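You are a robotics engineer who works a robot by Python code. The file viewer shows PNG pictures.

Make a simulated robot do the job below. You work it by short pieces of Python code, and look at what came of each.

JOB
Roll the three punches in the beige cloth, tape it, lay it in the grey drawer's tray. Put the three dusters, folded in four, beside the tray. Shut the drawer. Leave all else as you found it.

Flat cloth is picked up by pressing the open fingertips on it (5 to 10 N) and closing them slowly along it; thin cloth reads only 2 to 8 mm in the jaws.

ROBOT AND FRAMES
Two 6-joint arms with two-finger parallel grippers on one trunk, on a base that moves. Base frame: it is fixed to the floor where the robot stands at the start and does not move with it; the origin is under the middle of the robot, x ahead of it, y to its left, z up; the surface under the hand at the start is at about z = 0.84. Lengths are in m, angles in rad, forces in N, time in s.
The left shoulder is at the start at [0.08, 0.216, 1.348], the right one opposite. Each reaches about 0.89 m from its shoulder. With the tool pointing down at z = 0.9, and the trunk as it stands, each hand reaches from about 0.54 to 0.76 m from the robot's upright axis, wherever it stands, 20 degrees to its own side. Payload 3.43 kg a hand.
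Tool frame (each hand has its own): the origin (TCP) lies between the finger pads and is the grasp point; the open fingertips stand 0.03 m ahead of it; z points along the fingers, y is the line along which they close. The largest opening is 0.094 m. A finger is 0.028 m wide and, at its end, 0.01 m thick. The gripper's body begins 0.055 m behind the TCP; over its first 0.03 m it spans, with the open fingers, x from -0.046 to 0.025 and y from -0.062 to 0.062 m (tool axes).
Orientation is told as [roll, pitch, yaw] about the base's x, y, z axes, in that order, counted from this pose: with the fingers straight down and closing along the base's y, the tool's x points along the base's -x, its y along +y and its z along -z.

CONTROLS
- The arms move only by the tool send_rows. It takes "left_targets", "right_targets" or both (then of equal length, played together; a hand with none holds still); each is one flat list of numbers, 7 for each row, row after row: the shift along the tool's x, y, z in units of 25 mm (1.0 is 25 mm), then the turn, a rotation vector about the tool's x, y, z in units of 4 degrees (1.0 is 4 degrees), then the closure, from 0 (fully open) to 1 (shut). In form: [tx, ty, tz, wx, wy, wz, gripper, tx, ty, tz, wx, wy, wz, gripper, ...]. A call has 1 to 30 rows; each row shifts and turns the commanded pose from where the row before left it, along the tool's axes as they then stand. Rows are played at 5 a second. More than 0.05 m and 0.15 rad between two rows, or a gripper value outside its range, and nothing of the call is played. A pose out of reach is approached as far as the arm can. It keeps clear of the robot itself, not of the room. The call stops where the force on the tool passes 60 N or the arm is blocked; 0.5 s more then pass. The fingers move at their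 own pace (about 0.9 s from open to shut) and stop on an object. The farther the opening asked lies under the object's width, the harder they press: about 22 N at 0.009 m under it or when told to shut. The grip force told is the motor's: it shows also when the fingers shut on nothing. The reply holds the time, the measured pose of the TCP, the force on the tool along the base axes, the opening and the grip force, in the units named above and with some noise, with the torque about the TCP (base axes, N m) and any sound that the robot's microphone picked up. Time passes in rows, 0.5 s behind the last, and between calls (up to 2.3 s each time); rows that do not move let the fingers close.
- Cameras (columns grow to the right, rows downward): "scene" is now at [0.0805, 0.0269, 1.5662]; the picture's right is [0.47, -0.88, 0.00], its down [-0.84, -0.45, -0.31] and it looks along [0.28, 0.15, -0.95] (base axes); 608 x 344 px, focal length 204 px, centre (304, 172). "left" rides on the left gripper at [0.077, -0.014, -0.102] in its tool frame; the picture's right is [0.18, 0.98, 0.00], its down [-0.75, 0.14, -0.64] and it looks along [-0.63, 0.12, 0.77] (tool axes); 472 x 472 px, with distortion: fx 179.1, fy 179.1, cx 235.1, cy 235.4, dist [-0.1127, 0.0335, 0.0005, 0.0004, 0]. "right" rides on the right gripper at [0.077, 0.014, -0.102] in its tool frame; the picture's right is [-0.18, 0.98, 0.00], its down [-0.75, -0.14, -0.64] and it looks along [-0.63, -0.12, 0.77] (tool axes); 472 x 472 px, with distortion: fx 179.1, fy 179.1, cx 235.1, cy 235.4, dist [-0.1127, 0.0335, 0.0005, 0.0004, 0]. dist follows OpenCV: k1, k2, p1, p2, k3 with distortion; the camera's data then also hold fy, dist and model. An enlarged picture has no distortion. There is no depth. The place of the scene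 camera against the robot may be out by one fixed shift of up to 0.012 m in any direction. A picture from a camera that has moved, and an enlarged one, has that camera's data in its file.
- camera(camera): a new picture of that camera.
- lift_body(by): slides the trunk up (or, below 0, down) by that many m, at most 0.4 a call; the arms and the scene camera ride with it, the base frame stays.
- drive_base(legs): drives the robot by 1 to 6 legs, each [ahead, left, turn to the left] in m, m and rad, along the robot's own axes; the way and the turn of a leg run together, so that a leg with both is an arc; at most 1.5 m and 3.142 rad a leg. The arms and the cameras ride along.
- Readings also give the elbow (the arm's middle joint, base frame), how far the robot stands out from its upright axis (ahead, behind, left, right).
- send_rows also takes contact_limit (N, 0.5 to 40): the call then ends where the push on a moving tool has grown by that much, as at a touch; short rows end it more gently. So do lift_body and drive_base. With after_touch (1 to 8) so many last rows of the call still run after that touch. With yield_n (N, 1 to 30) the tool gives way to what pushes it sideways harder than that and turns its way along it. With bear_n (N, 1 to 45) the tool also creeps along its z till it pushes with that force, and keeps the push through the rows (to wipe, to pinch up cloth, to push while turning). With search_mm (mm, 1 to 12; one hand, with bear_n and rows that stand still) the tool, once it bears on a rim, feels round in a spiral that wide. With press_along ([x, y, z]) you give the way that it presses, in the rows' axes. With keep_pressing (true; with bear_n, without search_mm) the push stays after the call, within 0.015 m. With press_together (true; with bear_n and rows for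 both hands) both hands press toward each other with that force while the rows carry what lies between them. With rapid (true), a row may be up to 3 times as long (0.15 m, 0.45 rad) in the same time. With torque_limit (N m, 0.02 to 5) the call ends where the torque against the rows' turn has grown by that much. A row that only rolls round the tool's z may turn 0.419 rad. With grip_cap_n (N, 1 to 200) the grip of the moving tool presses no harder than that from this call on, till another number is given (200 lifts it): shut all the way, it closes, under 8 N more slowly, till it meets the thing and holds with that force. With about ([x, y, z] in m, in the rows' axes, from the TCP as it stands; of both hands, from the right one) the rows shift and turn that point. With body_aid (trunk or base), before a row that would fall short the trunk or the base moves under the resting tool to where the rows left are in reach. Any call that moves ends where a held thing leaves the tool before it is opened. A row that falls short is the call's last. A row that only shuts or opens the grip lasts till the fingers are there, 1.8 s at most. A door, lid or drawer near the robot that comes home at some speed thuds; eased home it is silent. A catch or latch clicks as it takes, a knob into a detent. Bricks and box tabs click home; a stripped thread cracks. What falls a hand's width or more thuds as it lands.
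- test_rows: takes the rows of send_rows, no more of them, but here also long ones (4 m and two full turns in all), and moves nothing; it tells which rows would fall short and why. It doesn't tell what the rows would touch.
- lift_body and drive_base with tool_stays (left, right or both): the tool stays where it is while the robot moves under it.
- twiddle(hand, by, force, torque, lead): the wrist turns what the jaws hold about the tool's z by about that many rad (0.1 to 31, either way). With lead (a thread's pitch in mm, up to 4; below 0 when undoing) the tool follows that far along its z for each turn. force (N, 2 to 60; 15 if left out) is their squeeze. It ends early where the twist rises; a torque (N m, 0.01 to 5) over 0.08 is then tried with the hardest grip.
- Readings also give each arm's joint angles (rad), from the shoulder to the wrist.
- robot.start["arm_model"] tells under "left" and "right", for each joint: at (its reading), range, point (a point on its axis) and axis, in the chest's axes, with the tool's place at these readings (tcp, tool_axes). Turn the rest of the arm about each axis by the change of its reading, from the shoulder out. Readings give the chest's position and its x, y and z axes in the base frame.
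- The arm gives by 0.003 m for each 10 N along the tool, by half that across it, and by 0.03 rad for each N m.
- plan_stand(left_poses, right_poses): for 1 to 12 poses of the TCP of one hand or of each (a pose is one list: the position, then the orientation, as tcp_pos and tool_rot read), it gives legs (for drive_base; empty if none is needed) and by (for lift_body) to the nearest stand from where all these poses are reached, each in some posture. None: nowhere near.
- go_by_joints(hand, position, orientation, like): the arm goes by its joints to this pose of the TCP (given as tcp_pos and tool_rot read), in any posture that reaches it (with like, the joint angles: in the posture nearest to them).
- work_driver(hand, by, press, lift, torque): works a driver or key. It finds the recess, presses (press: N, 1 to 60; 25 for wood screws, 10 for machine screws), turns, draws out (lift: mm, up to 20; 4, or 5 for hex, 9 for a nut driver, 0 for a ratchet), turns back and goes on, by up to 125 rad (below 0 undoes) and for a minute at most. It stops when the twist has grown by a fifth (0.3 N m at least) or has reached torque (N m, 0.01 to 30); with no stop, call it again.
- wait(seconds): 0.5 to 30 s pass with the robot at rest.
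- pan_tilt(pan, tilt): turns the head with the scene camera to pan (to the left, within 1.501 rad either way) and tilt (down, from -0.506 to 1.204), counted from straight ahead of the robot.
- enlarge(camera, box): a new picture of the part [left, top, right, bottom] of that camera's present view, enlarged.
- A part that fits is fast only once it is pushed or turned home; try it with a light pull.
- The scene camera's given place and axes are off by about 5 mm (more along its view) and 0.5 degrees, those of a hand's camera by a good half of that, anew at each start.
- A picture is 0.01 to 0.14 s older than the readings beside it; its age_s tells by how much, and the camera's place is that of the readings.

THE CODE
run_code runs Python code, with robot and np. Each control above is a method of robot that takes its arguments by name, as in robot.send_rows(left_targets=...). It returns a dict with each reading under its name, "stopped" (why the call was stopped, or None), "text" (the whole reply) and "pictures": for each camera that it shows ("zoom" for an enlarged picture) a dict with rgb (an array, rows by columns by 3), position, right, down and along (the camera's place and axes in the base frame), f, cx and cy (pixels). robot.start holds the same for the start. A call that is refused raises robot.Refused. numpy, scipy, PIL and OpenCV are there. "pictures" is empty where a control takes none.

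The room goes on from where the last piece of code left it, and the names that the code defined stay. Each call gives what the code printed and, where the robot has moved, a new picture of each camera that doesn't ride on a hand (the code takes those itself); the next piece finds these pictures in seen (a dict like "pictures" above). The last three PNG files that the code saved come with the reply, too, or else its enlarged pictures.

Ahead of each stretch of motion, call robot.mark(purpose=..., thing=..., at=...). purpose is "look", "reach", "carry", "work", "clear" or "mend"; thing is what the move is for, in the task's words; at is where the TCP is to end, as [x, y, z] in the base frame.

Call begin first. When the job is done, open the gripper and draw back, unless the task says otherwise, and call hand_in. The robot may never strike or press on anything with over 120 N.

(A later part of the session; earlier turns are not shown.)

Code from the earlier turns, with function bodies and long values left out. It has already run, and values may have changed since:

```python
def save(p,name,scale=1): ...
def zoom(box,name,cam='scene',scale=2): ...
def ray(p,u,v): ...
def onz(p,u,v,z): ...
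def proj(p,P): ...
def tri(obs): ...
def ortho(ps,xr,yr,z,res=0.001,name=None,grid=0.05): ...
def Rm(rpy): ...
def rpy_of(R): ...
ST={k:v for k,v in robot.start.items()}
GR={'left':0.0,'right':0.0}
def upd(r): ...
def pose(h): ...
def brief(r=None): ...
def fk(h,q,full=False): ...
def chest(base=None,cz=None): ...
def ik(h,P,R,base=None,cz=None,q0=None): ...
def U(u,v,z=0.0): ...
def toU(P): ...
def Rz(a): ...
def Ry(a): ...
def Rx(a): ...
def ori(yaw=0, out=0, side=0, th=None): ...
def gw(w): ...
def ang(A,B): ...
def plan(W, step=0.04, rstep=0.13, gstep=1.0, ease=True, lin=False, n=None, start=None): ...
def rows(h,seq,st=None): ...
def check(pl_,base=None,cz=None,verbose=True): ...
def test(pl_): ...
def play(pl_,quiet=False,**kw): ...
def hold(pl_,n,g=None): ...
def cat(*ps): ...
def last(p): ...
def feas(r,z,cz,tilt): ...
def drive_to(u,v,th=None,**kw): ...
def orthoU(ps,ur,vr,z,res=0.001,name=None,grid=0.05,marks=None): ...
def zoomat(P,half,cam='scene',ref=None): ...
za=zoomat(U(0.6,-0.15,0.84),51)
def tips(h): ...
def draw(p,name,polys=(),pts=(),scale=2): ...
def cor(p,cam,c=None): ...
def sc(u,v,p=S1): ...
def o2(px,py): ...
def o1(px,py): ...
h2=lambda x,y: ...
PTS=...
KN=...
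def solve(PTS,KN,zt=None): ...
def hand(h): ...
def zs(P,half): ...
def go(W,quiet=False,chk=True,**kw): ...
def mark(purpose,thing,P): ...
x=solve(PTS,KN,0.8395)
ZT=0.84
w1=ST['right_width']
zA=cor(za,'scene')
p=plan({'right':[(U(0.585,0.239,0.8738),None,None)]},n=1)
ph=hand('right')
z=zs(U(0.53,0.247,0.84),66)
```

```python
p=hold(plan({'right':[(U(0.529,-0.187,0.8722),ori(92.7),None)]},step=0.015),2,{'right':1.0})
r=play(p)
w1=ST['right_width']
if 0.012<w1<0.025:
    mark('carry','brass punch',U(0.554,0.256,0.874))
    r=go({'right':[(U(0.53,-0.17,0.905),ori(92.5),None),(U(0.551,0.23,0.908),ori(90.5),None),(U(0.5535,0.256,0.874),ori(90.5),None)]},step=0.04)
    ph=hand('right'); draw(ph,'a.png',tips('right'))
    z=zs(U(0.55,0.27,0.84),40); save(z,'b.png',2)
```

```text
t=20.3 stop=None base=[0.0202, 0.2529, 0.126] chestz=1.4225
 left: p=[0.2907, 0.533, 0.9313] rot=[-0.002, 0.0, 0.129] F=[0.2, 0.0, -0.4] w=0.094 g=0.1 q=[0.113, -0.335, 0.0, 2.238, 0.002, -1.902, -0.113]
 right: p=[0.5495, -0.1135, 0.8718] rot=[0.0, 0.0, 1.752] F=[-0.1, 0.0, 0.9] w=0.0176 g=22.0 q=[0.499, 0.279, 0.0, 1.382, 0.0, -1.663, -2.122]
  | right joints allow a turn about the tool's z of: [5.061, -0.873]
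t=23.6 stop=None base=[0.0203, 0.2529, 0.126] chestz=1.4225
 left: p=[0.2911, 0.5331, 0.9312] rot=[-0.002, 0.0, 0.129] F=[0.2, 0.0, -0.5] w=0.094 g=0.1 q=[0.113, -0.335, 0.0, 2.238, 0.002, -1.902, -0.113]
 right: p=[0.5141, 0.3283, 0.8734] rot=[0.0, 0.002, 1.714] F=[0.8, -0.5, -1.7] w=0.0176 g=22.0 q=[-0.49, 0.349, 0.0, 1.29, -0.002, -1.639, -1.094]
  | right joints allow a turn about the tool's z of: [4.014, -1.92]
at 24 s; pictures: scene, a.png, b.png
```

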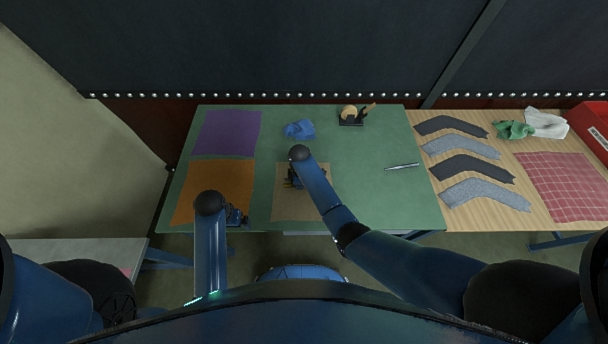

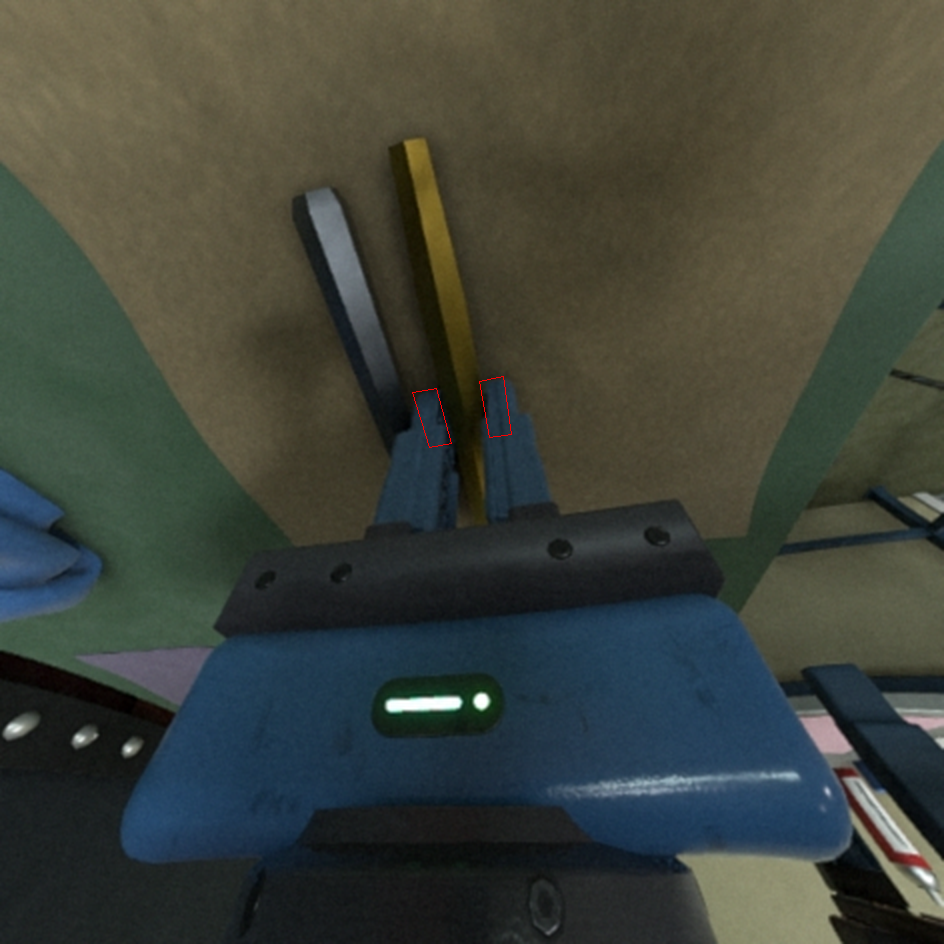

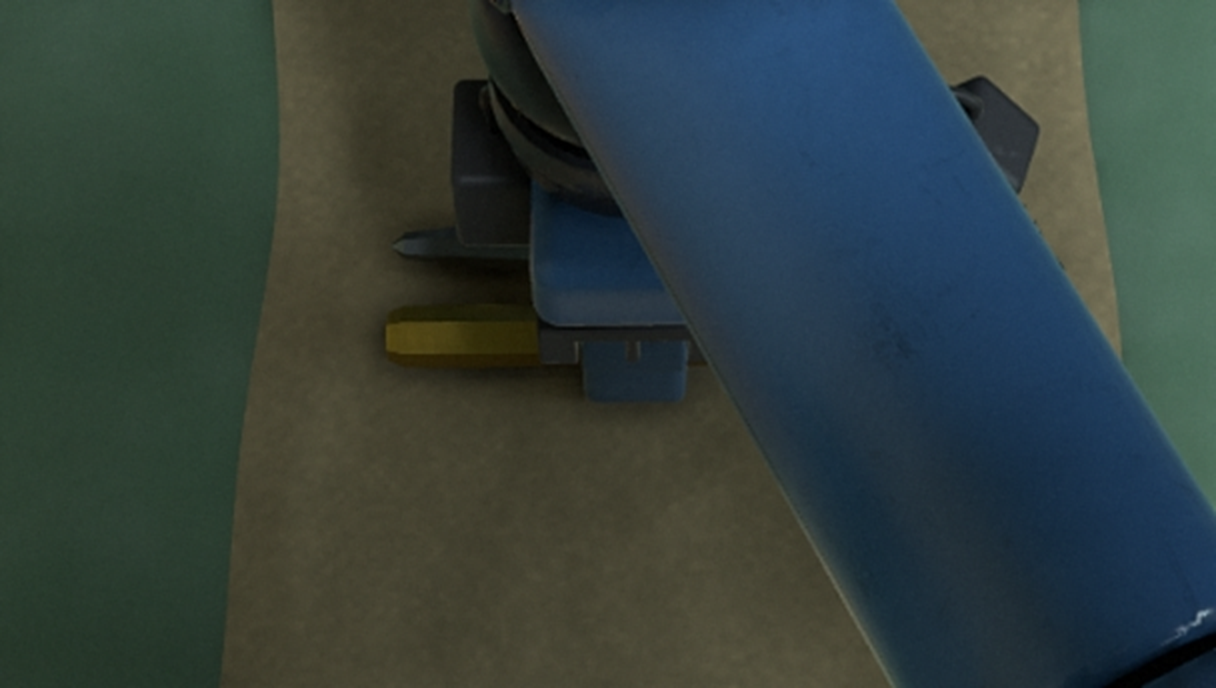

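```python
p=plan({'right':[(U(0.5528,0.256,0.874),None,gw(0.0245))]},n=1)
r=play(hold(p,1),quiet=True)
mark('reach','pin punch',U(0.650,-0.228,0.8745))
W={'right':[(U(0.5528,0.255,0.905),ori(90.5),None),(U(0.59,0.05,0.915),ori(95,2),gw(0.045)),(U(0.645,-0.21,0.905),ori(99.7,4),None),(U(0.650,-0.228,0.8745),ori(99.7,4),None)]}
p=plan(W,step=0.045); print(check(p))
r=play(p)
ph=hand('right')
_=orthoU([ph],(0.58,0.72),(-0.32,-0.08),ZT+0.009,res=0.0003,name='a.png',grid=0.02,marks=[toU(pose('right')[0]+pose('right')[1][:,2]*0.025)])
z=zs(U(0.55,0.247,0.84),40); save(z,'b.png',2)
```

```text
right 16 rows; worst 0.0 qmin [-0.5   0.26  0.    0.72 -0.01 -1.78 -2.22] qmax [ 0.47  0.69  0.    1.54  0.03 -1.35 -1.09] elbow zmin 1.083
{'right': 3.2291647470473617e-08}
t=28.5 stop=None base=[0.0203, 0.2529, 0.126] chestz=1.4225
 left: p=[0.2908, 0.5331, 0.9312] rot=[-0.002, 0.0, 0.129] F=[0.2, 0.0, -0.6] w=0.094 g=0.1 q=[0.113, -0.335, 0.0, 2.238, 0.002, -1.902, -0.113]
 right: p=[0.6748, -0.139, 0.8743] rot=[-0.068, 0.011, 1.873] F=[-0.5, 1.0, 2.0] w=0.0444 g=0.0 q=[0.475, 0.703, 0.0, 0.693, 0.035, -1.337, -2.225]
  | right joints allow a turn about the tool's z of: [5.236, -0.698]
at 28 s; pictures: scene, a.png, b.png
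```

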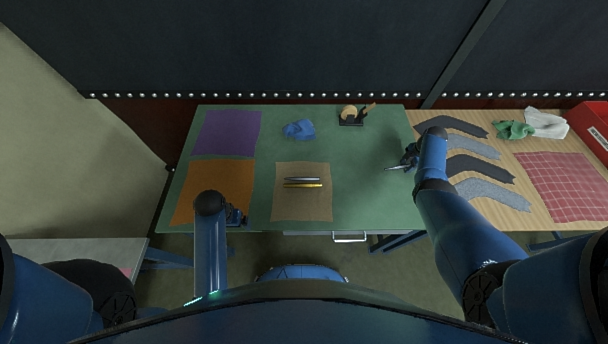

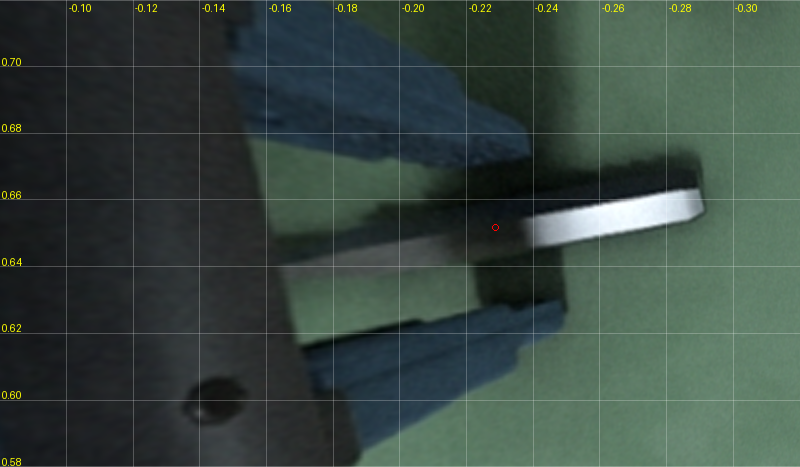

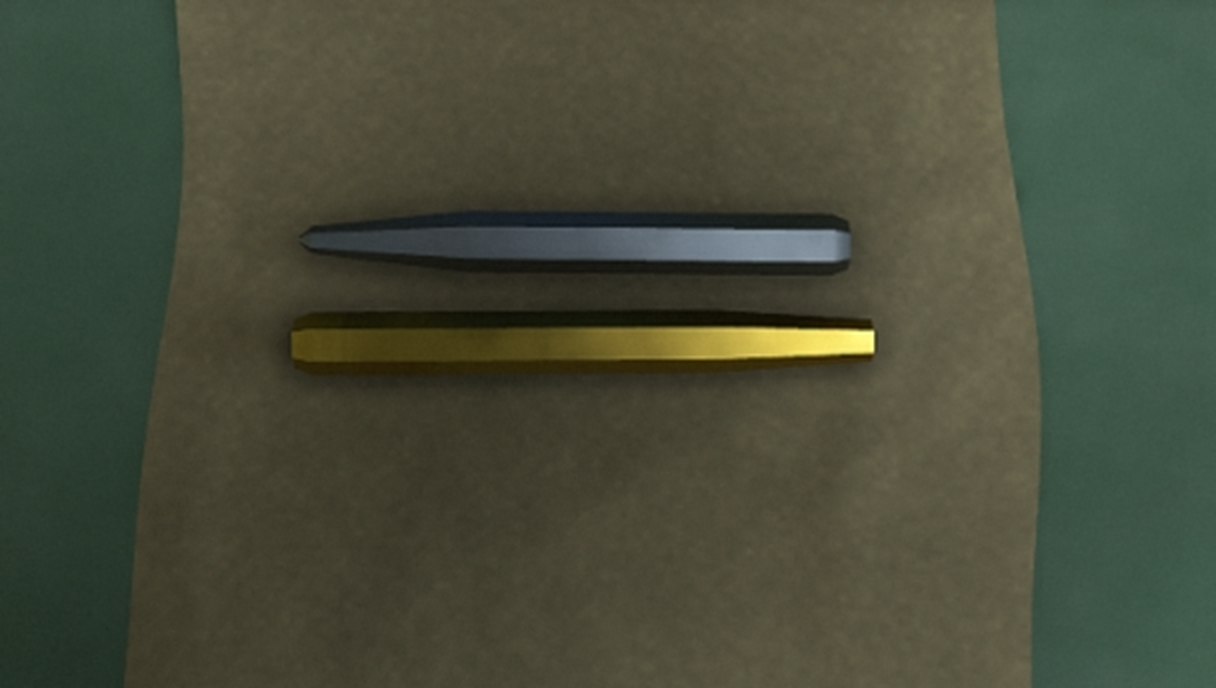

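```python
zq=zs(U(0.55,0.247,0.84),40)
print(toU(onz(zq,*h2(600,243),0.850)),toU(onz(zq,*h2(600,342),0.850)))
P,R=pose('right'); r=play({'right':[(P,R,1.0)]*2})
w1=ST['right_width']
if 0.012<w1<0.025:
    mark('carry','pin punch',U(0.567,0.228,0.89))
    r=go({'right':[(U(0.645,-0.21,0.908),ori(99,4),None),(U(0.572,0.195,0.918),ori(90.5,4),None),(U(0.567,0.228,0.8905),ori(90.5,4),None)]},step=0.04)
    ph=hand('right'); draw(ph,'a.png',tips('right'))
    z=zs(U(0.55,0.27,0.84),40); save(z,'b.png',2)
```

```text
[0.5842512  0.24004671 0.85      ] [0.55243222 0.24014052 0.85      ]
t=29.8 stop=None base=[0.0203, 0.2529, 0.126] chestz=1.4225
 left: p=[0.291, 0.5329, 0.9312] rot=[-0.002, 0.0, 0.129] F=[0.3, -0.1, -0.5] w=0.094 g=0.1 q=[0.113, -0.335, 0.0, 2.238, 0.002, -1.902, -0.113]
 right: p=[0.6752, -0.1391, 0.8744] rot=[-0.068, 0.011, 1.873] F=[-1.7, 1.3, 0.6] w=0.0172 g=22.2 q=[0.475, 0.705, 0.0, 0.693, 0.033, -1.337, -2.225]
  | right joints allow a turn about the tool's z of: [5.236, -0.698]
t=33.0 stop=None base=[0.0203, 0.2529, 0.126] chestz=1.4225
 left: p=[0.2911, 0.5331, 0.9312] rot=[-0.002, 0.0, 0.129] F=[0.8, 0.4, -1.0] w=0.094 g=0.1 q=[0.113, -0.335, 0.0, 2.238, 0.002, -1.902, -0.113]
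 right: p=[0.5297, 0.3031, 0.8911] rot=[-0.072, 0.002, 1.717] F=[-1.1, -0.6, -0.3] w=0.0172 g=21.9 q=[-0.442, 0.304, 0.0, 1.408, -0.031, -1.648, -1.15]
  | right joints allow a turn about the tool's z of: [4.014, -1.745]
at 33 s; pictures: scene, a.png, b.png
```

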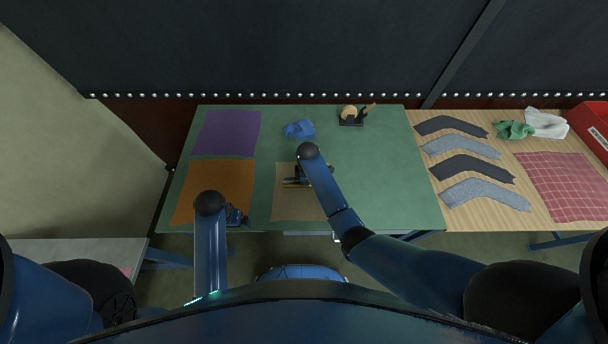

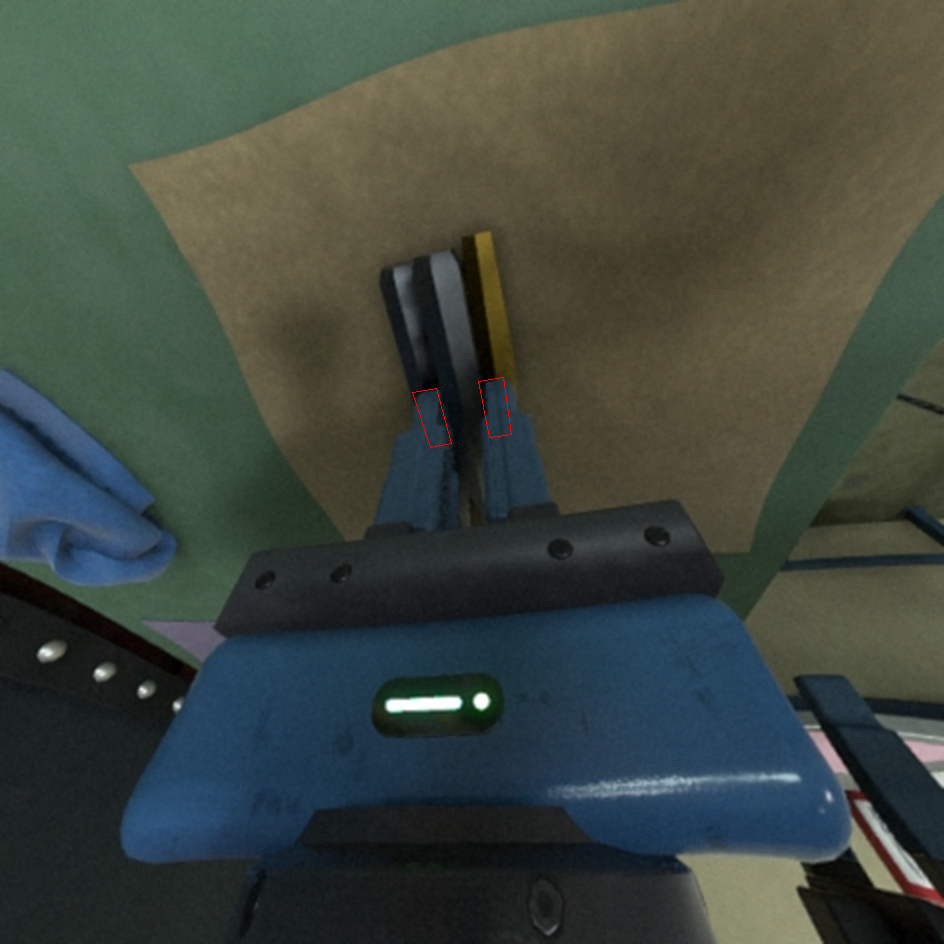

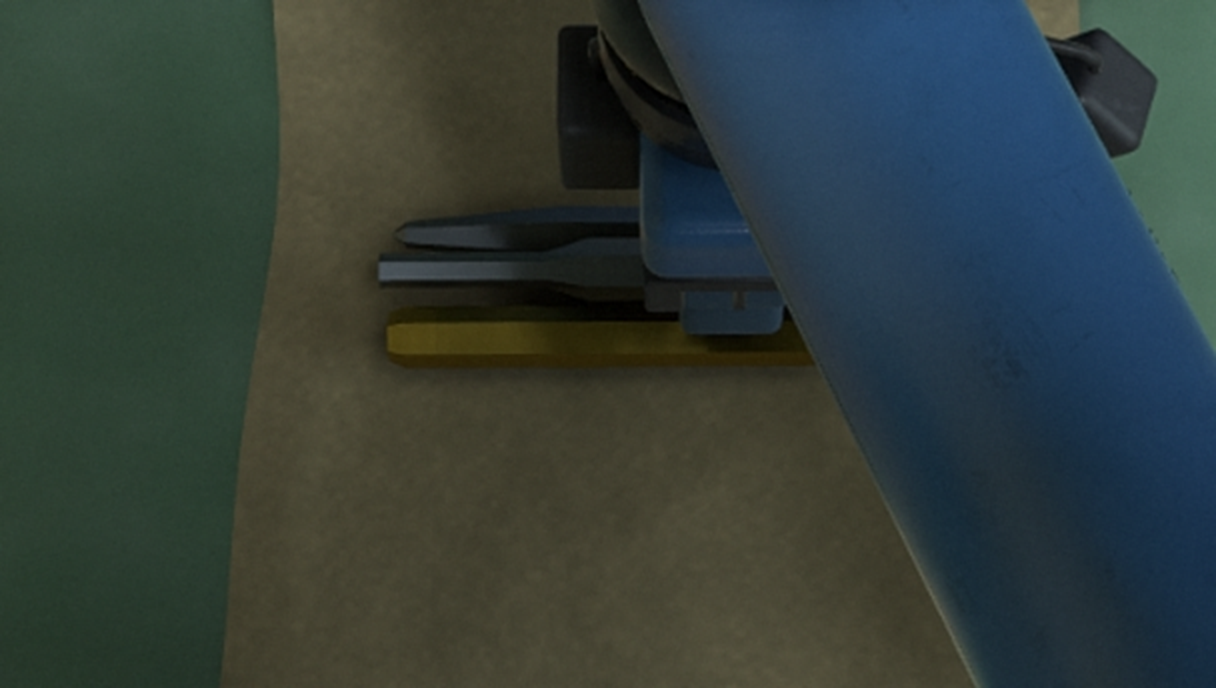

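```python
p=plan({'right':[(U(0.5663,0.228,0.889),None,None)]},n=1)
r=play(hold(p,1,{'right':gw(0.031)}),quiet=True)
mark('reach','beige cloth far edge',U(0.652,0.162,0.872))
W={'right':[(U(0.568,0.226,0.915),ori(90.5,3),None),(U(0.635,0.17,0.915),ori(90,0),None),(U(0.652,0.162,0.885),ori(90),None)],
   'left':[(U(0.40,0.47,0.935),ori(-20,2),0.2),(U(0.625,0.345,0.915),ori(-80,0),gw(0.031)),(U(0.652,0.332,0.885),ori(-90),None)]}
p=plan(W,step=0.04); print(check(p))
r=play(p)
pL=hand('left'); pR=hand('right')
draw(pL,'a.png',tips('left')); draw(pR,'b.png',tips('right'))
z=zs(U(0.6,0.247,0.84),50); save(z,'c.png',2)
```

```text
right 14 rows; worst 0.0 qmin [-0.45  0.3   0.    1.01 -0.03 -1.73 -1.32] qmax [-0.26  0.54  0.    1.46  0.   -1.56 -1.15] elbow zmin 1.088
left 14 rows; worst 0.0 qmin [-0.24 -0.33  0.    1.04  0.   -1.91 -1.32] qmax [ 0.11  0.53  0.    2.23  0.   -1.57 -0.17] elbow zmin 1.059
{'right': 2.077677153740209e-08, 'left': 3.500404497853423e-08}
t=37.8 stop=None base=[0.0203, 0.2529, 0.126] chestz=1.4225
 left: p=[0.6018, 0.4172, 0.8851] rot=[0.002, 0.003, -1.433] F=[1.5, 1.2, 0.9] w=0.0312 g=0.0 q=[-0.246, 0.541, 0.0, 1.018, -0.003, -1.559, -1.318]
 right: p=[0.6245, 0.249, 0.8838] rot=[0.002, -0.002, 1.71] F=[0.2, -0.3, 0.1] w=0.0312 g=0.0 q=[-0.248, 0.548, 0.0, 1.002, 0.002, -1.552, -1.333]
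  | left joints allow a turn about the tool's z of: [1.571, -4.189]
  | right joints allow a turn about the tool's z of: [4.189, -1.571]
at 38 s; pictures: scene, a.png, b.png, c.png
```

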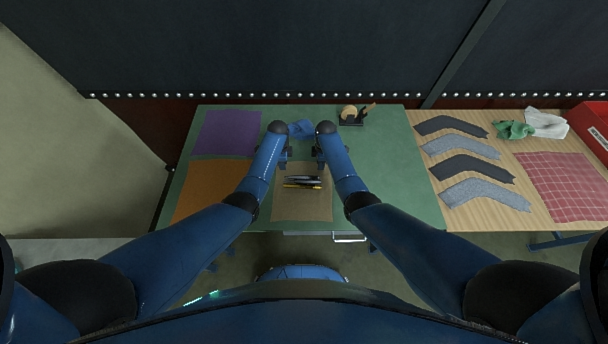

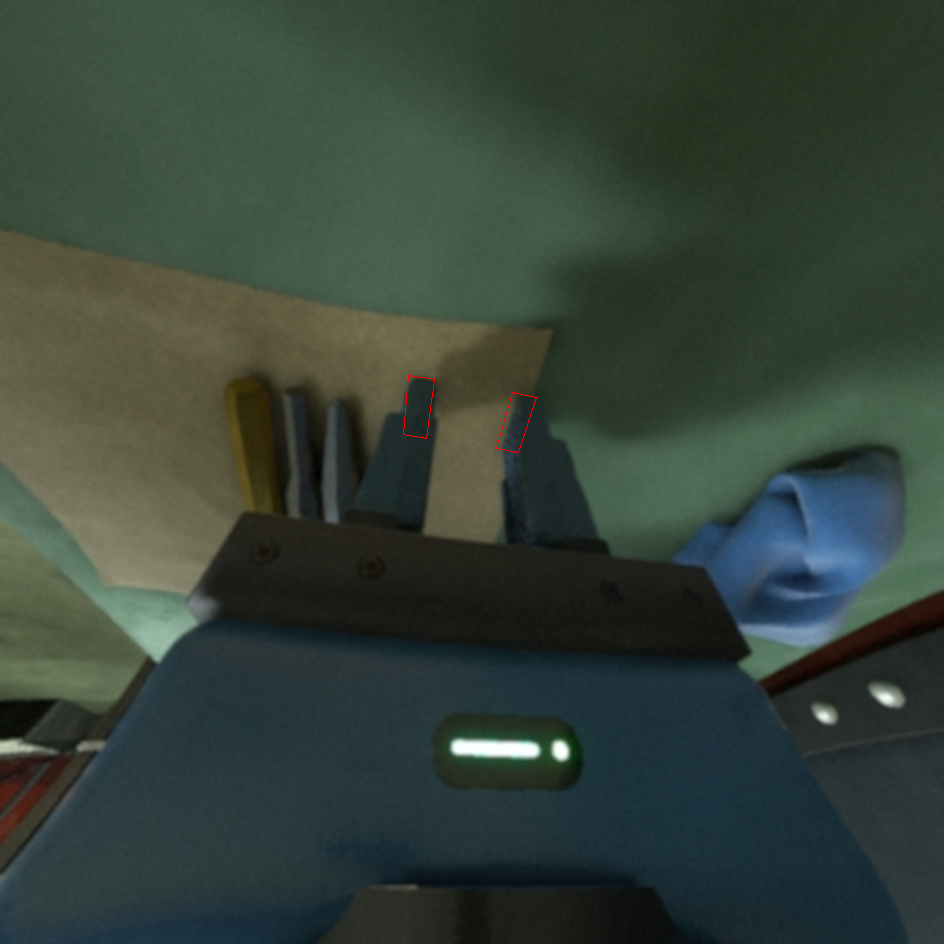

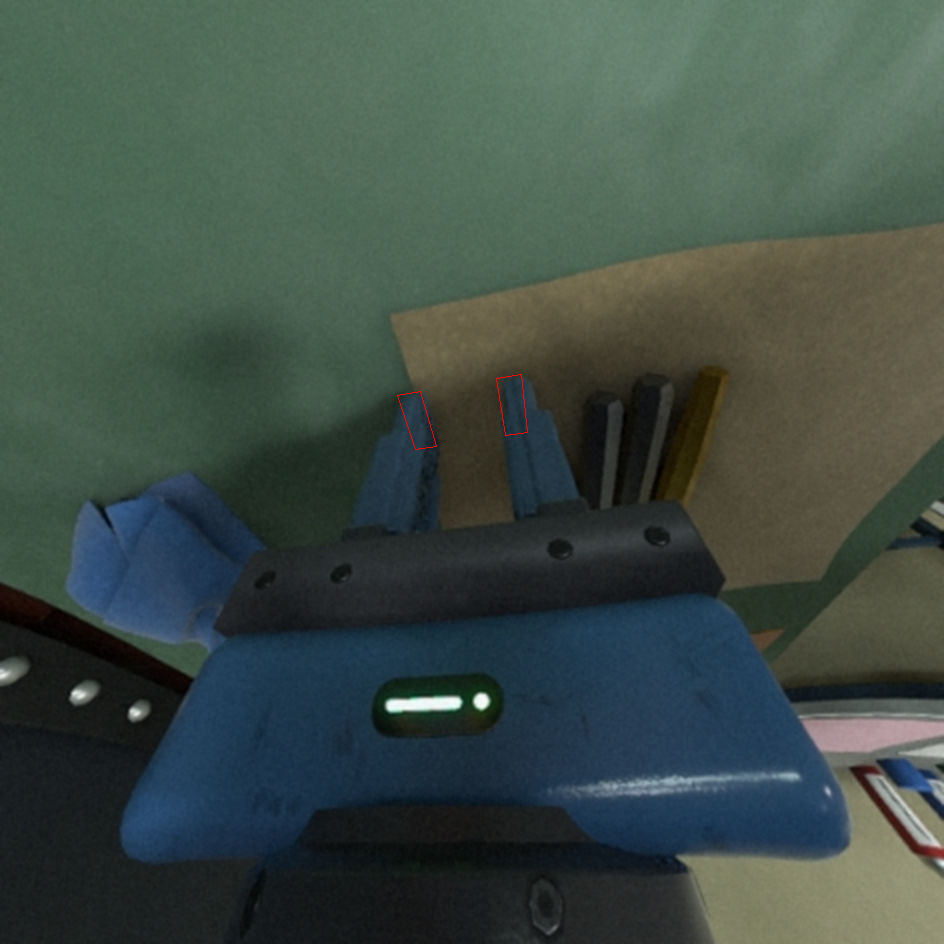

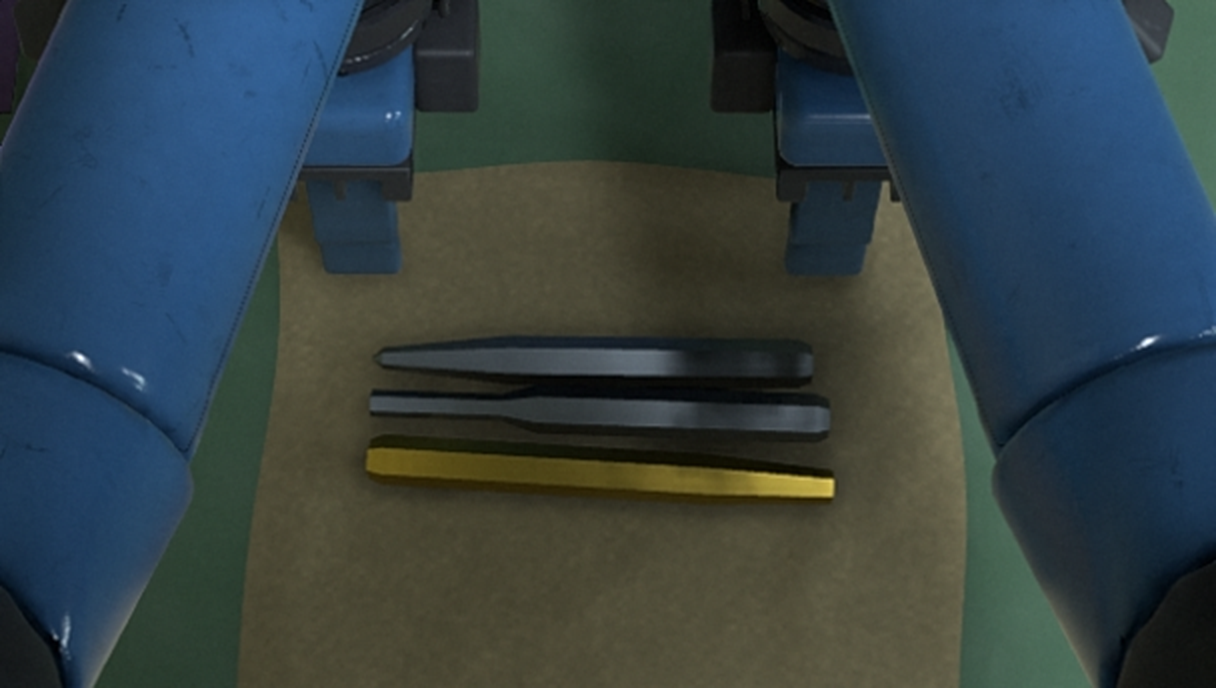

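```python
r=go({'right':[(U(0.651,0.162,0.872),ori(90),None)],'left':[(U(0.652,0.332,0.872),ori(-90),None)]},step=0.008,quiet=True)
def pinch(hs,dirs,w0,force=7,pre=3,share=0.5,dw=0.005):
    # dirs: base-frame unit vector toward the finger that is to stay
    ws=list(np.arange(w0-dw,0.0115,-dw))+[0.0]
    p={}
    for h,d in zip(hs,dirs):
        P,R=pose(h); s=[(P,R,GR[h])]*pre; prev=w0
        for w in ws:
            s.append((P+np.array(d)*(w0-prev)*share,R,gw(w))); prev=w
        s+=[(P+np.array(d)*(w0-0.003)*share,R,1.0)]*2
        p[h]=s
    return play(p,bear_n=force)
mark('work','beige cloth far edge',U(0.637,0.162,0.87))
r=pinch(['left','right'],[U(-1,0),U(-1,0)],0.031)
pL=hand('left'); pR=hand('right')
def hz(h,name,half=70,scale=2):
    z=robot.enlarge(camera=h,box=[235-half,215-half,235+half,215+half])['pictures']['zoom']; save(z,name,scale); return cor(z,h)
hz('left','a.png'); hz('right','b.png')
z=zs(U(0.6,0.247,0.84),50); save(z,'c.png',2)
```

```text
t=41.4 stop=None base=[0.0203, 0.2529, 0.126] chestz=1.4225
 left: p=[0.5888, 0.4141, 0.8715] rot=[0.007, -0.004, -1.44] F=[2.3, 0.7, 7.6] w=0.0072 g=5.5 q=[-0.251, 0.501, 0.0, 1.04, 0.003, -1.534, -1.319]
 right: p=[0.611, 0.2464, 0.871] rot=[-0.009, -0.004, 1.7] F=[1.3, 1.0, 8.9] w=0.0072 g=4.1 q=[-0.251, 0.501, 0.0, 1.038, 0.002, -1.531, -1.319]
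  | left joints allow a turn about the tool's z of: [1.571, -4.189]
  | right joints allow a turn about the tool's z of: [4.189, -1.571]
at 41 s; pictures: scene, a.png, b.png, c.png
```

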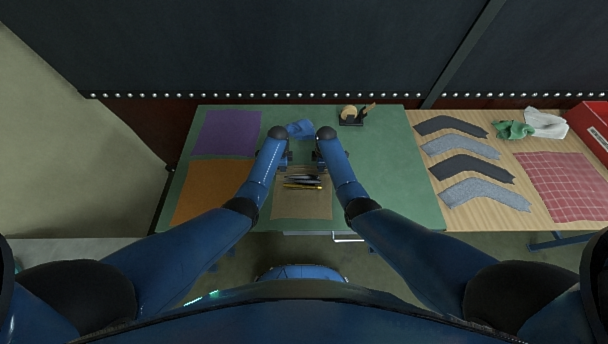

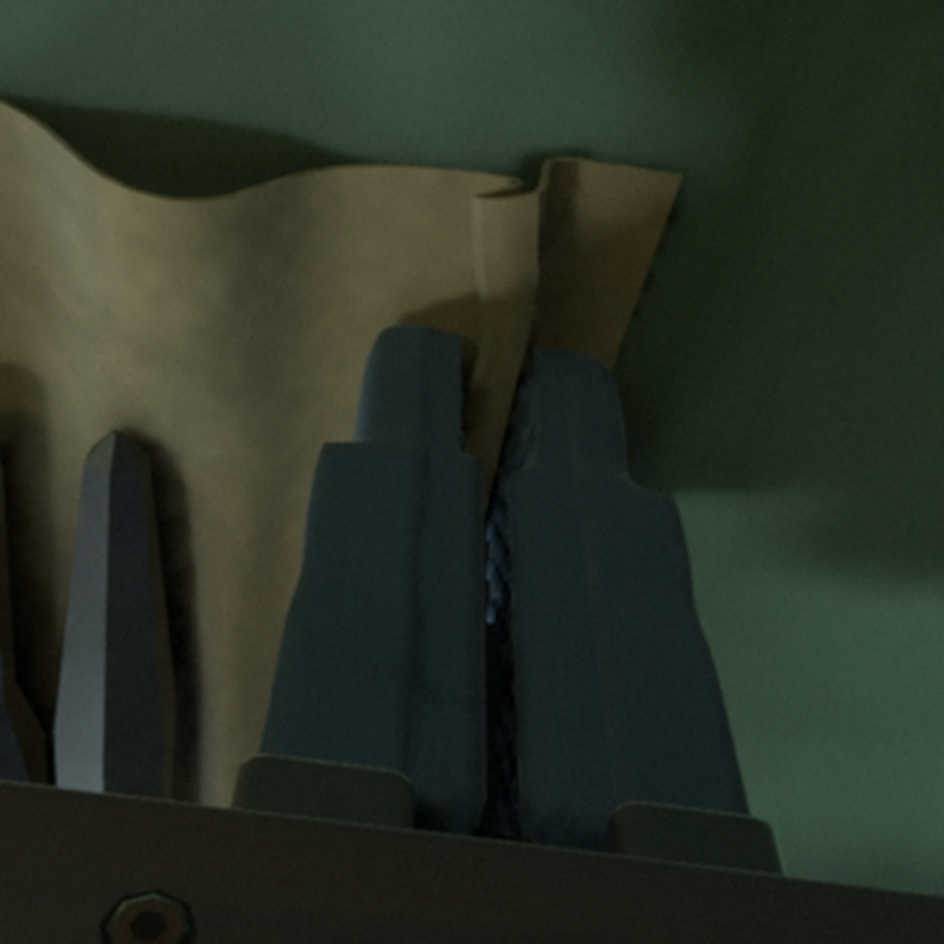

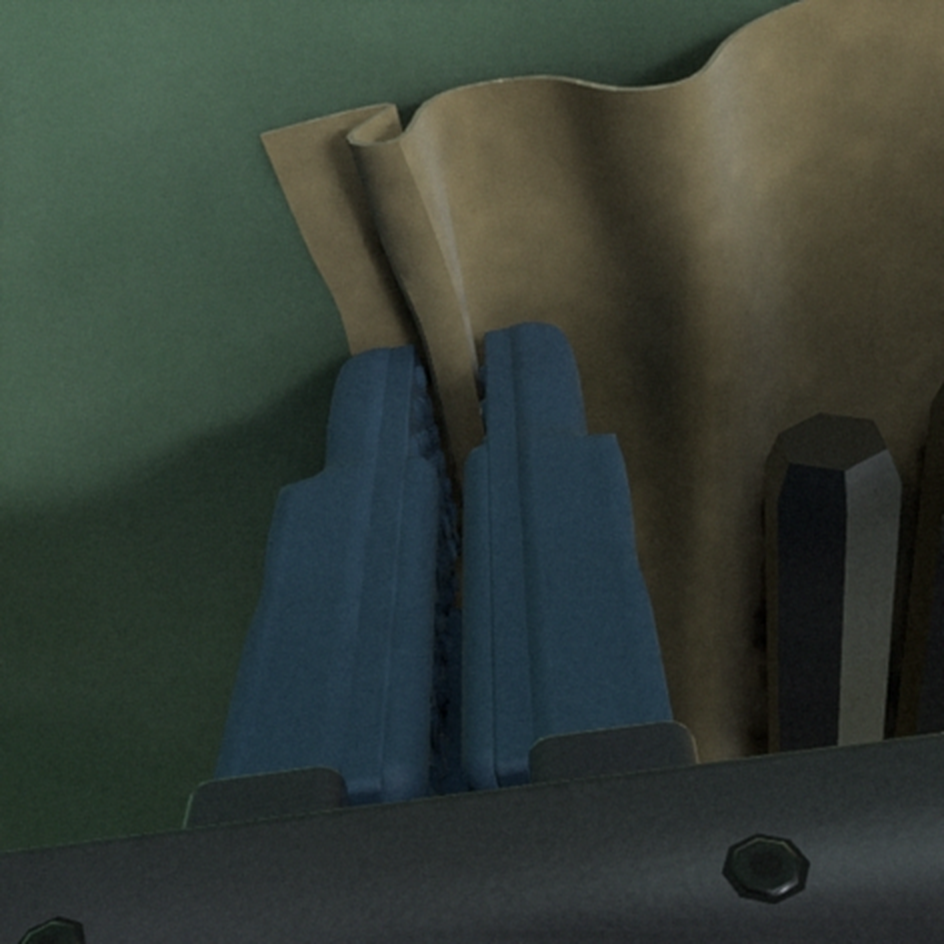

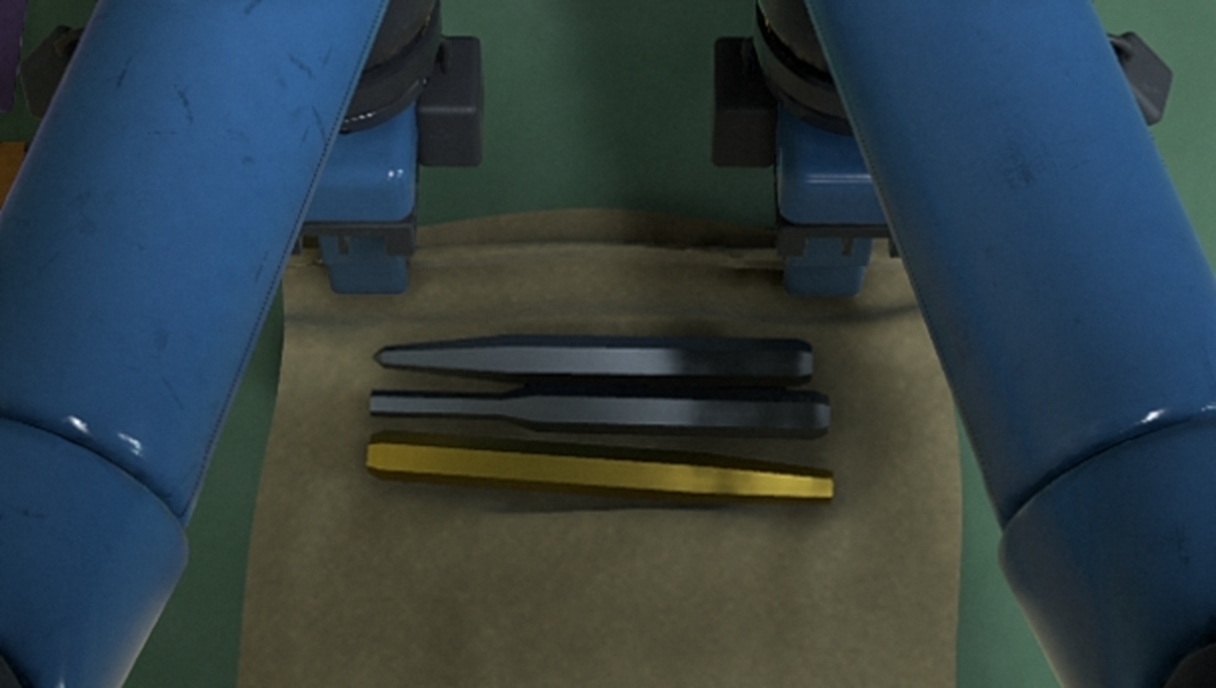

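```python
def tipw(u,v,z,R,g=None,d=0.03): return (U(u,v,z)-R[:,2]*d,R,g)
def tipU(h): P,R=pose(h); return toU(P+R[:,2]*0.03)
print(tipU('left'),tipU('right'))
def both(pts,vl,vr,yl=-90,yr=90):
    return {'left':[tipw(a[0],vl,a[1],ori(yl,a[2]),a[3] if len(a)>3 else None) for a in pts],'right':[tipw(a[0],vr,a[1],ori(yr,a[2]),a[3] if len(a)>3 else None) for a in pts]}
mark('work','beige cloth over the punches',U(0.55,0.162,0.892))
r=go(both([(0.630,0.860,8),(0.608,0.878,22),(0.582,0.879,36),(0.566,0.872,45)],0.331,0.162),step=0.012,rstep=0.08)
hz('left','a.png',100); hz('right','b.png',100)
z=zs(U(0.56,0.247,0.84),50); save(z,'c.png',2)
```

```text
[0.63938604 0.33096459 0.84150097] [0.63887445 0.16204184 0.84100145]
t=44.1 stop=None base=[0.0203, 0.2529, 0.126] chestz=1.4225
 left: p=[0.4942, 0.4009, 0.8896] rot=[0.778, -0.003, -1.431] F=[2.9, 2.0, 0.0] w=0.0072 g=5.3 q=[-0.461, -0.157, 0.0, 1.772, -0.405, -0.932, -0.972]
 right: p=[0.5165, 0.2343, 0.8902] rot=[-0.778, 0.005, 1.71] F=[0.1, 1.3, -0.3] w=0.0076 g=3.8 q=[-0.454, -0.159, 0.0, 1.775, -0.393, -0.927, -1.004]
  | left joints allow a turn about the tool's z of: [1.92, -3.84]
  | right joints allow a turn about the tool's z of: [4.014, -1.92]
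at 44 s; pictures: scene, a.png, b.png, c.png
```

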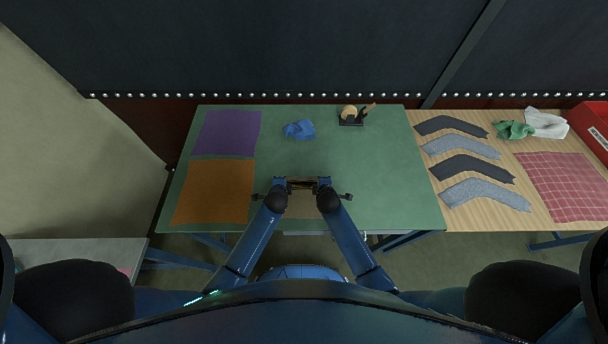

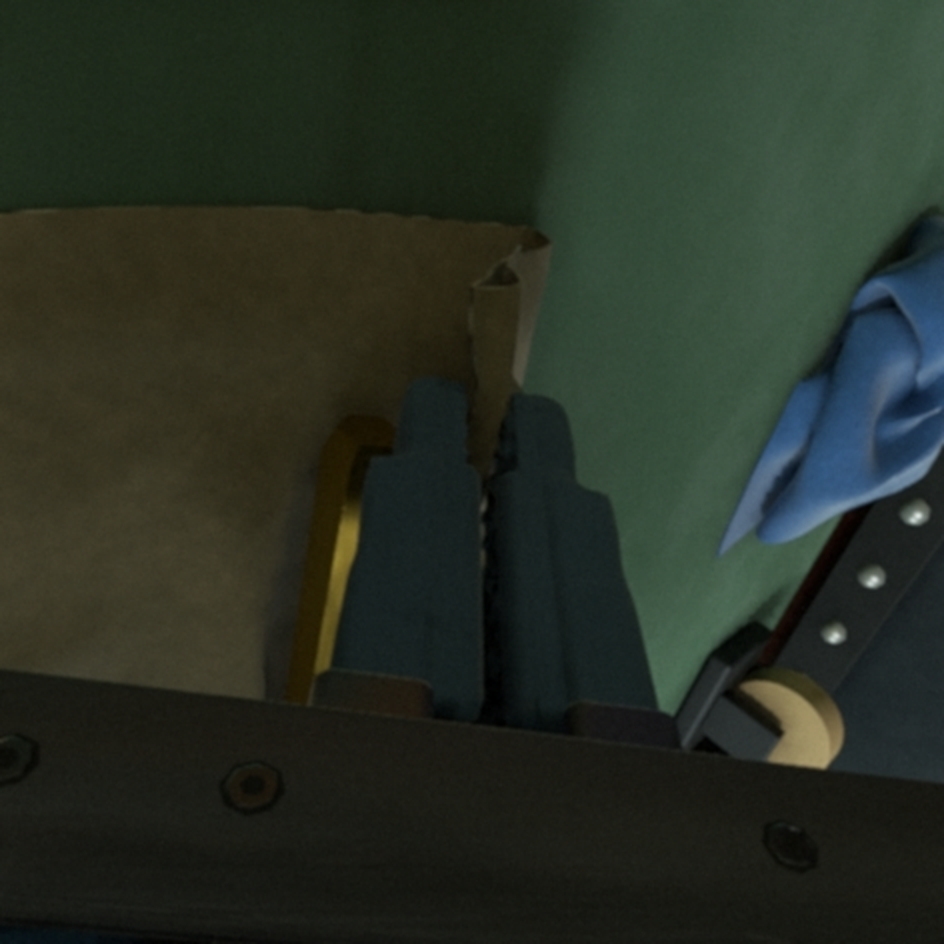

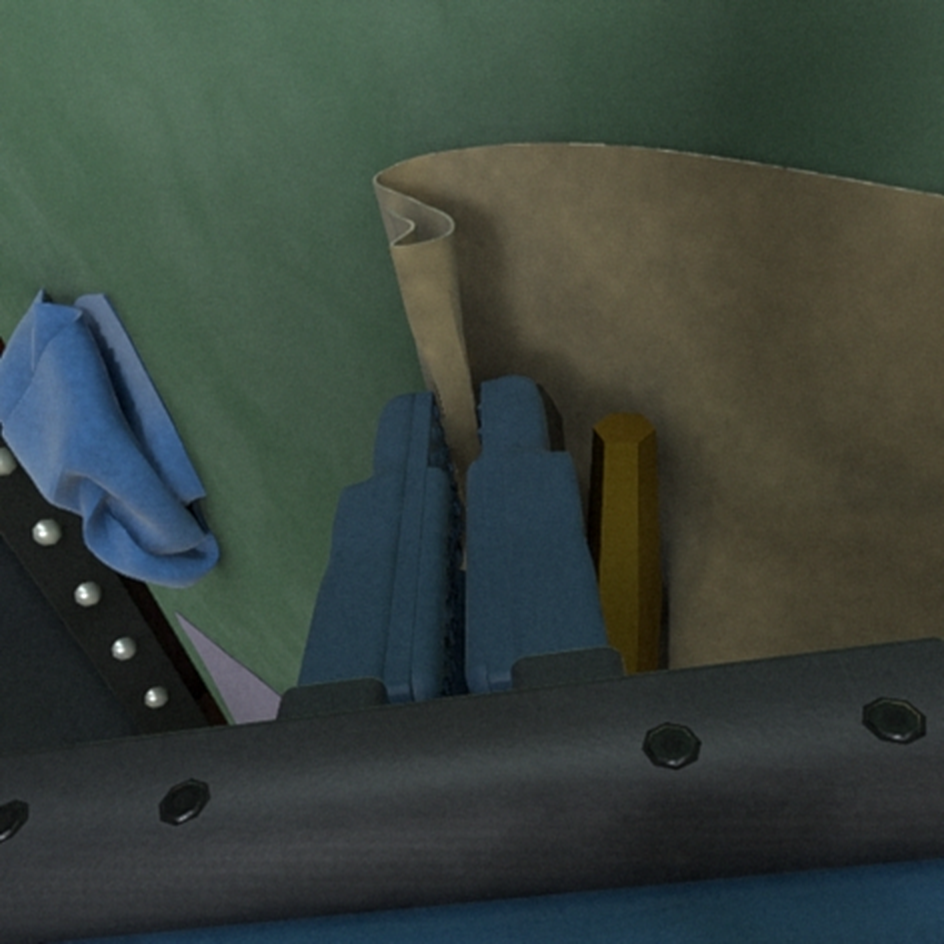

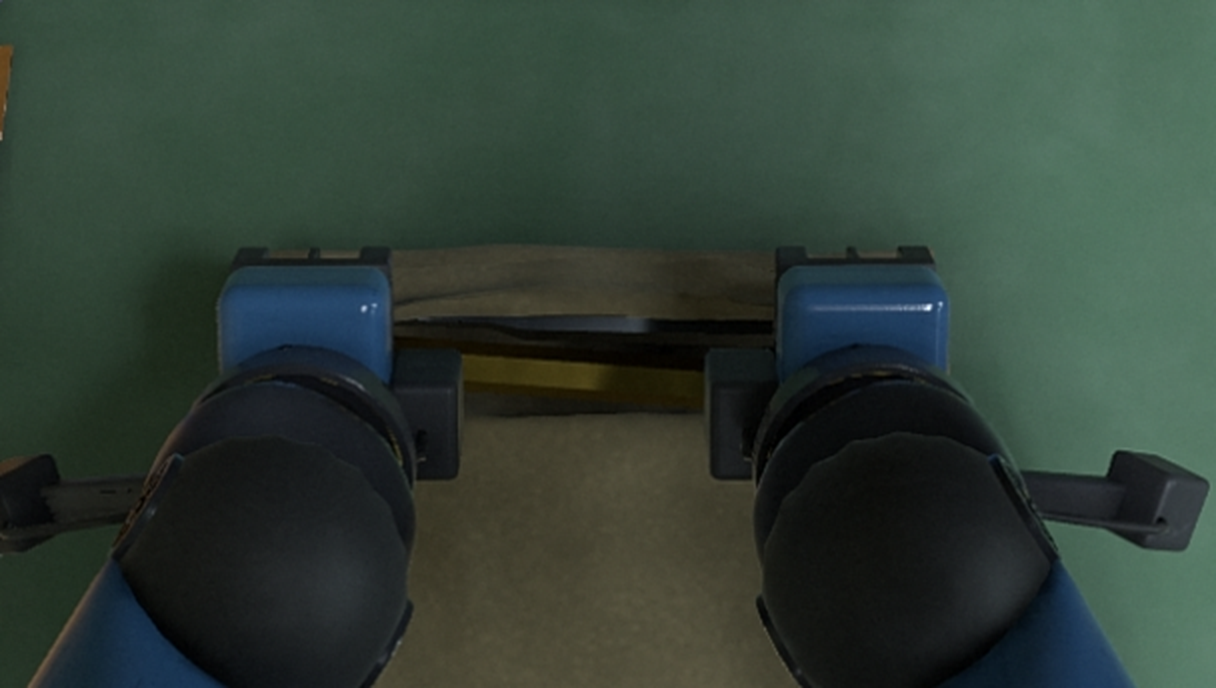

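```python
r=go(both([(0.545,0.873,48),(0.530,0.871,50)],0.331,0.162),step=0.007,rstep=0.08)
hz('left','a.png',100); hz('right','b.png',100)
z=zs(U(0.54,0.247,0.84),60); save(z,'c.png',2)
```

```text
t=45.8 stop=stopped in row 6 (left hand): the held thing left the tool; the commanded pose is now the measured one base=[0.0202, 0.2529, 0.126] chestz=1.4225
 left: p=[0.4621, 0.3977, 0.8913] rot=[0.859, 0.004, -1.438] F=[3.7, 2.7, -1.1] w=0.0 g=17.3 q=[-0.532, -0.26, 0.0, 1.829, -0.538, -0.862, -0.833]
 right: p=[0.4842, 0.2282, 0.8916] rot=[-0.866, -0.002, 1.703] F=[-0.5, 3.8, -1.1] w=0.0072 g=3.4 q=[-0.524, -0.267, 0.0, 1.833, -0.531, -0.843, -0.843]
  | left joints allow a turn about the tool's z of: [2.094, -3.84]
  | right joints allow a turn about the tool's z of: [3.84, -2.094]
  | stopped in row 6 (left hand): the held thing left the tool; the commanded pose is now the measured one
at 46 s; pictures: scene, a.png, b.png, c.png
```

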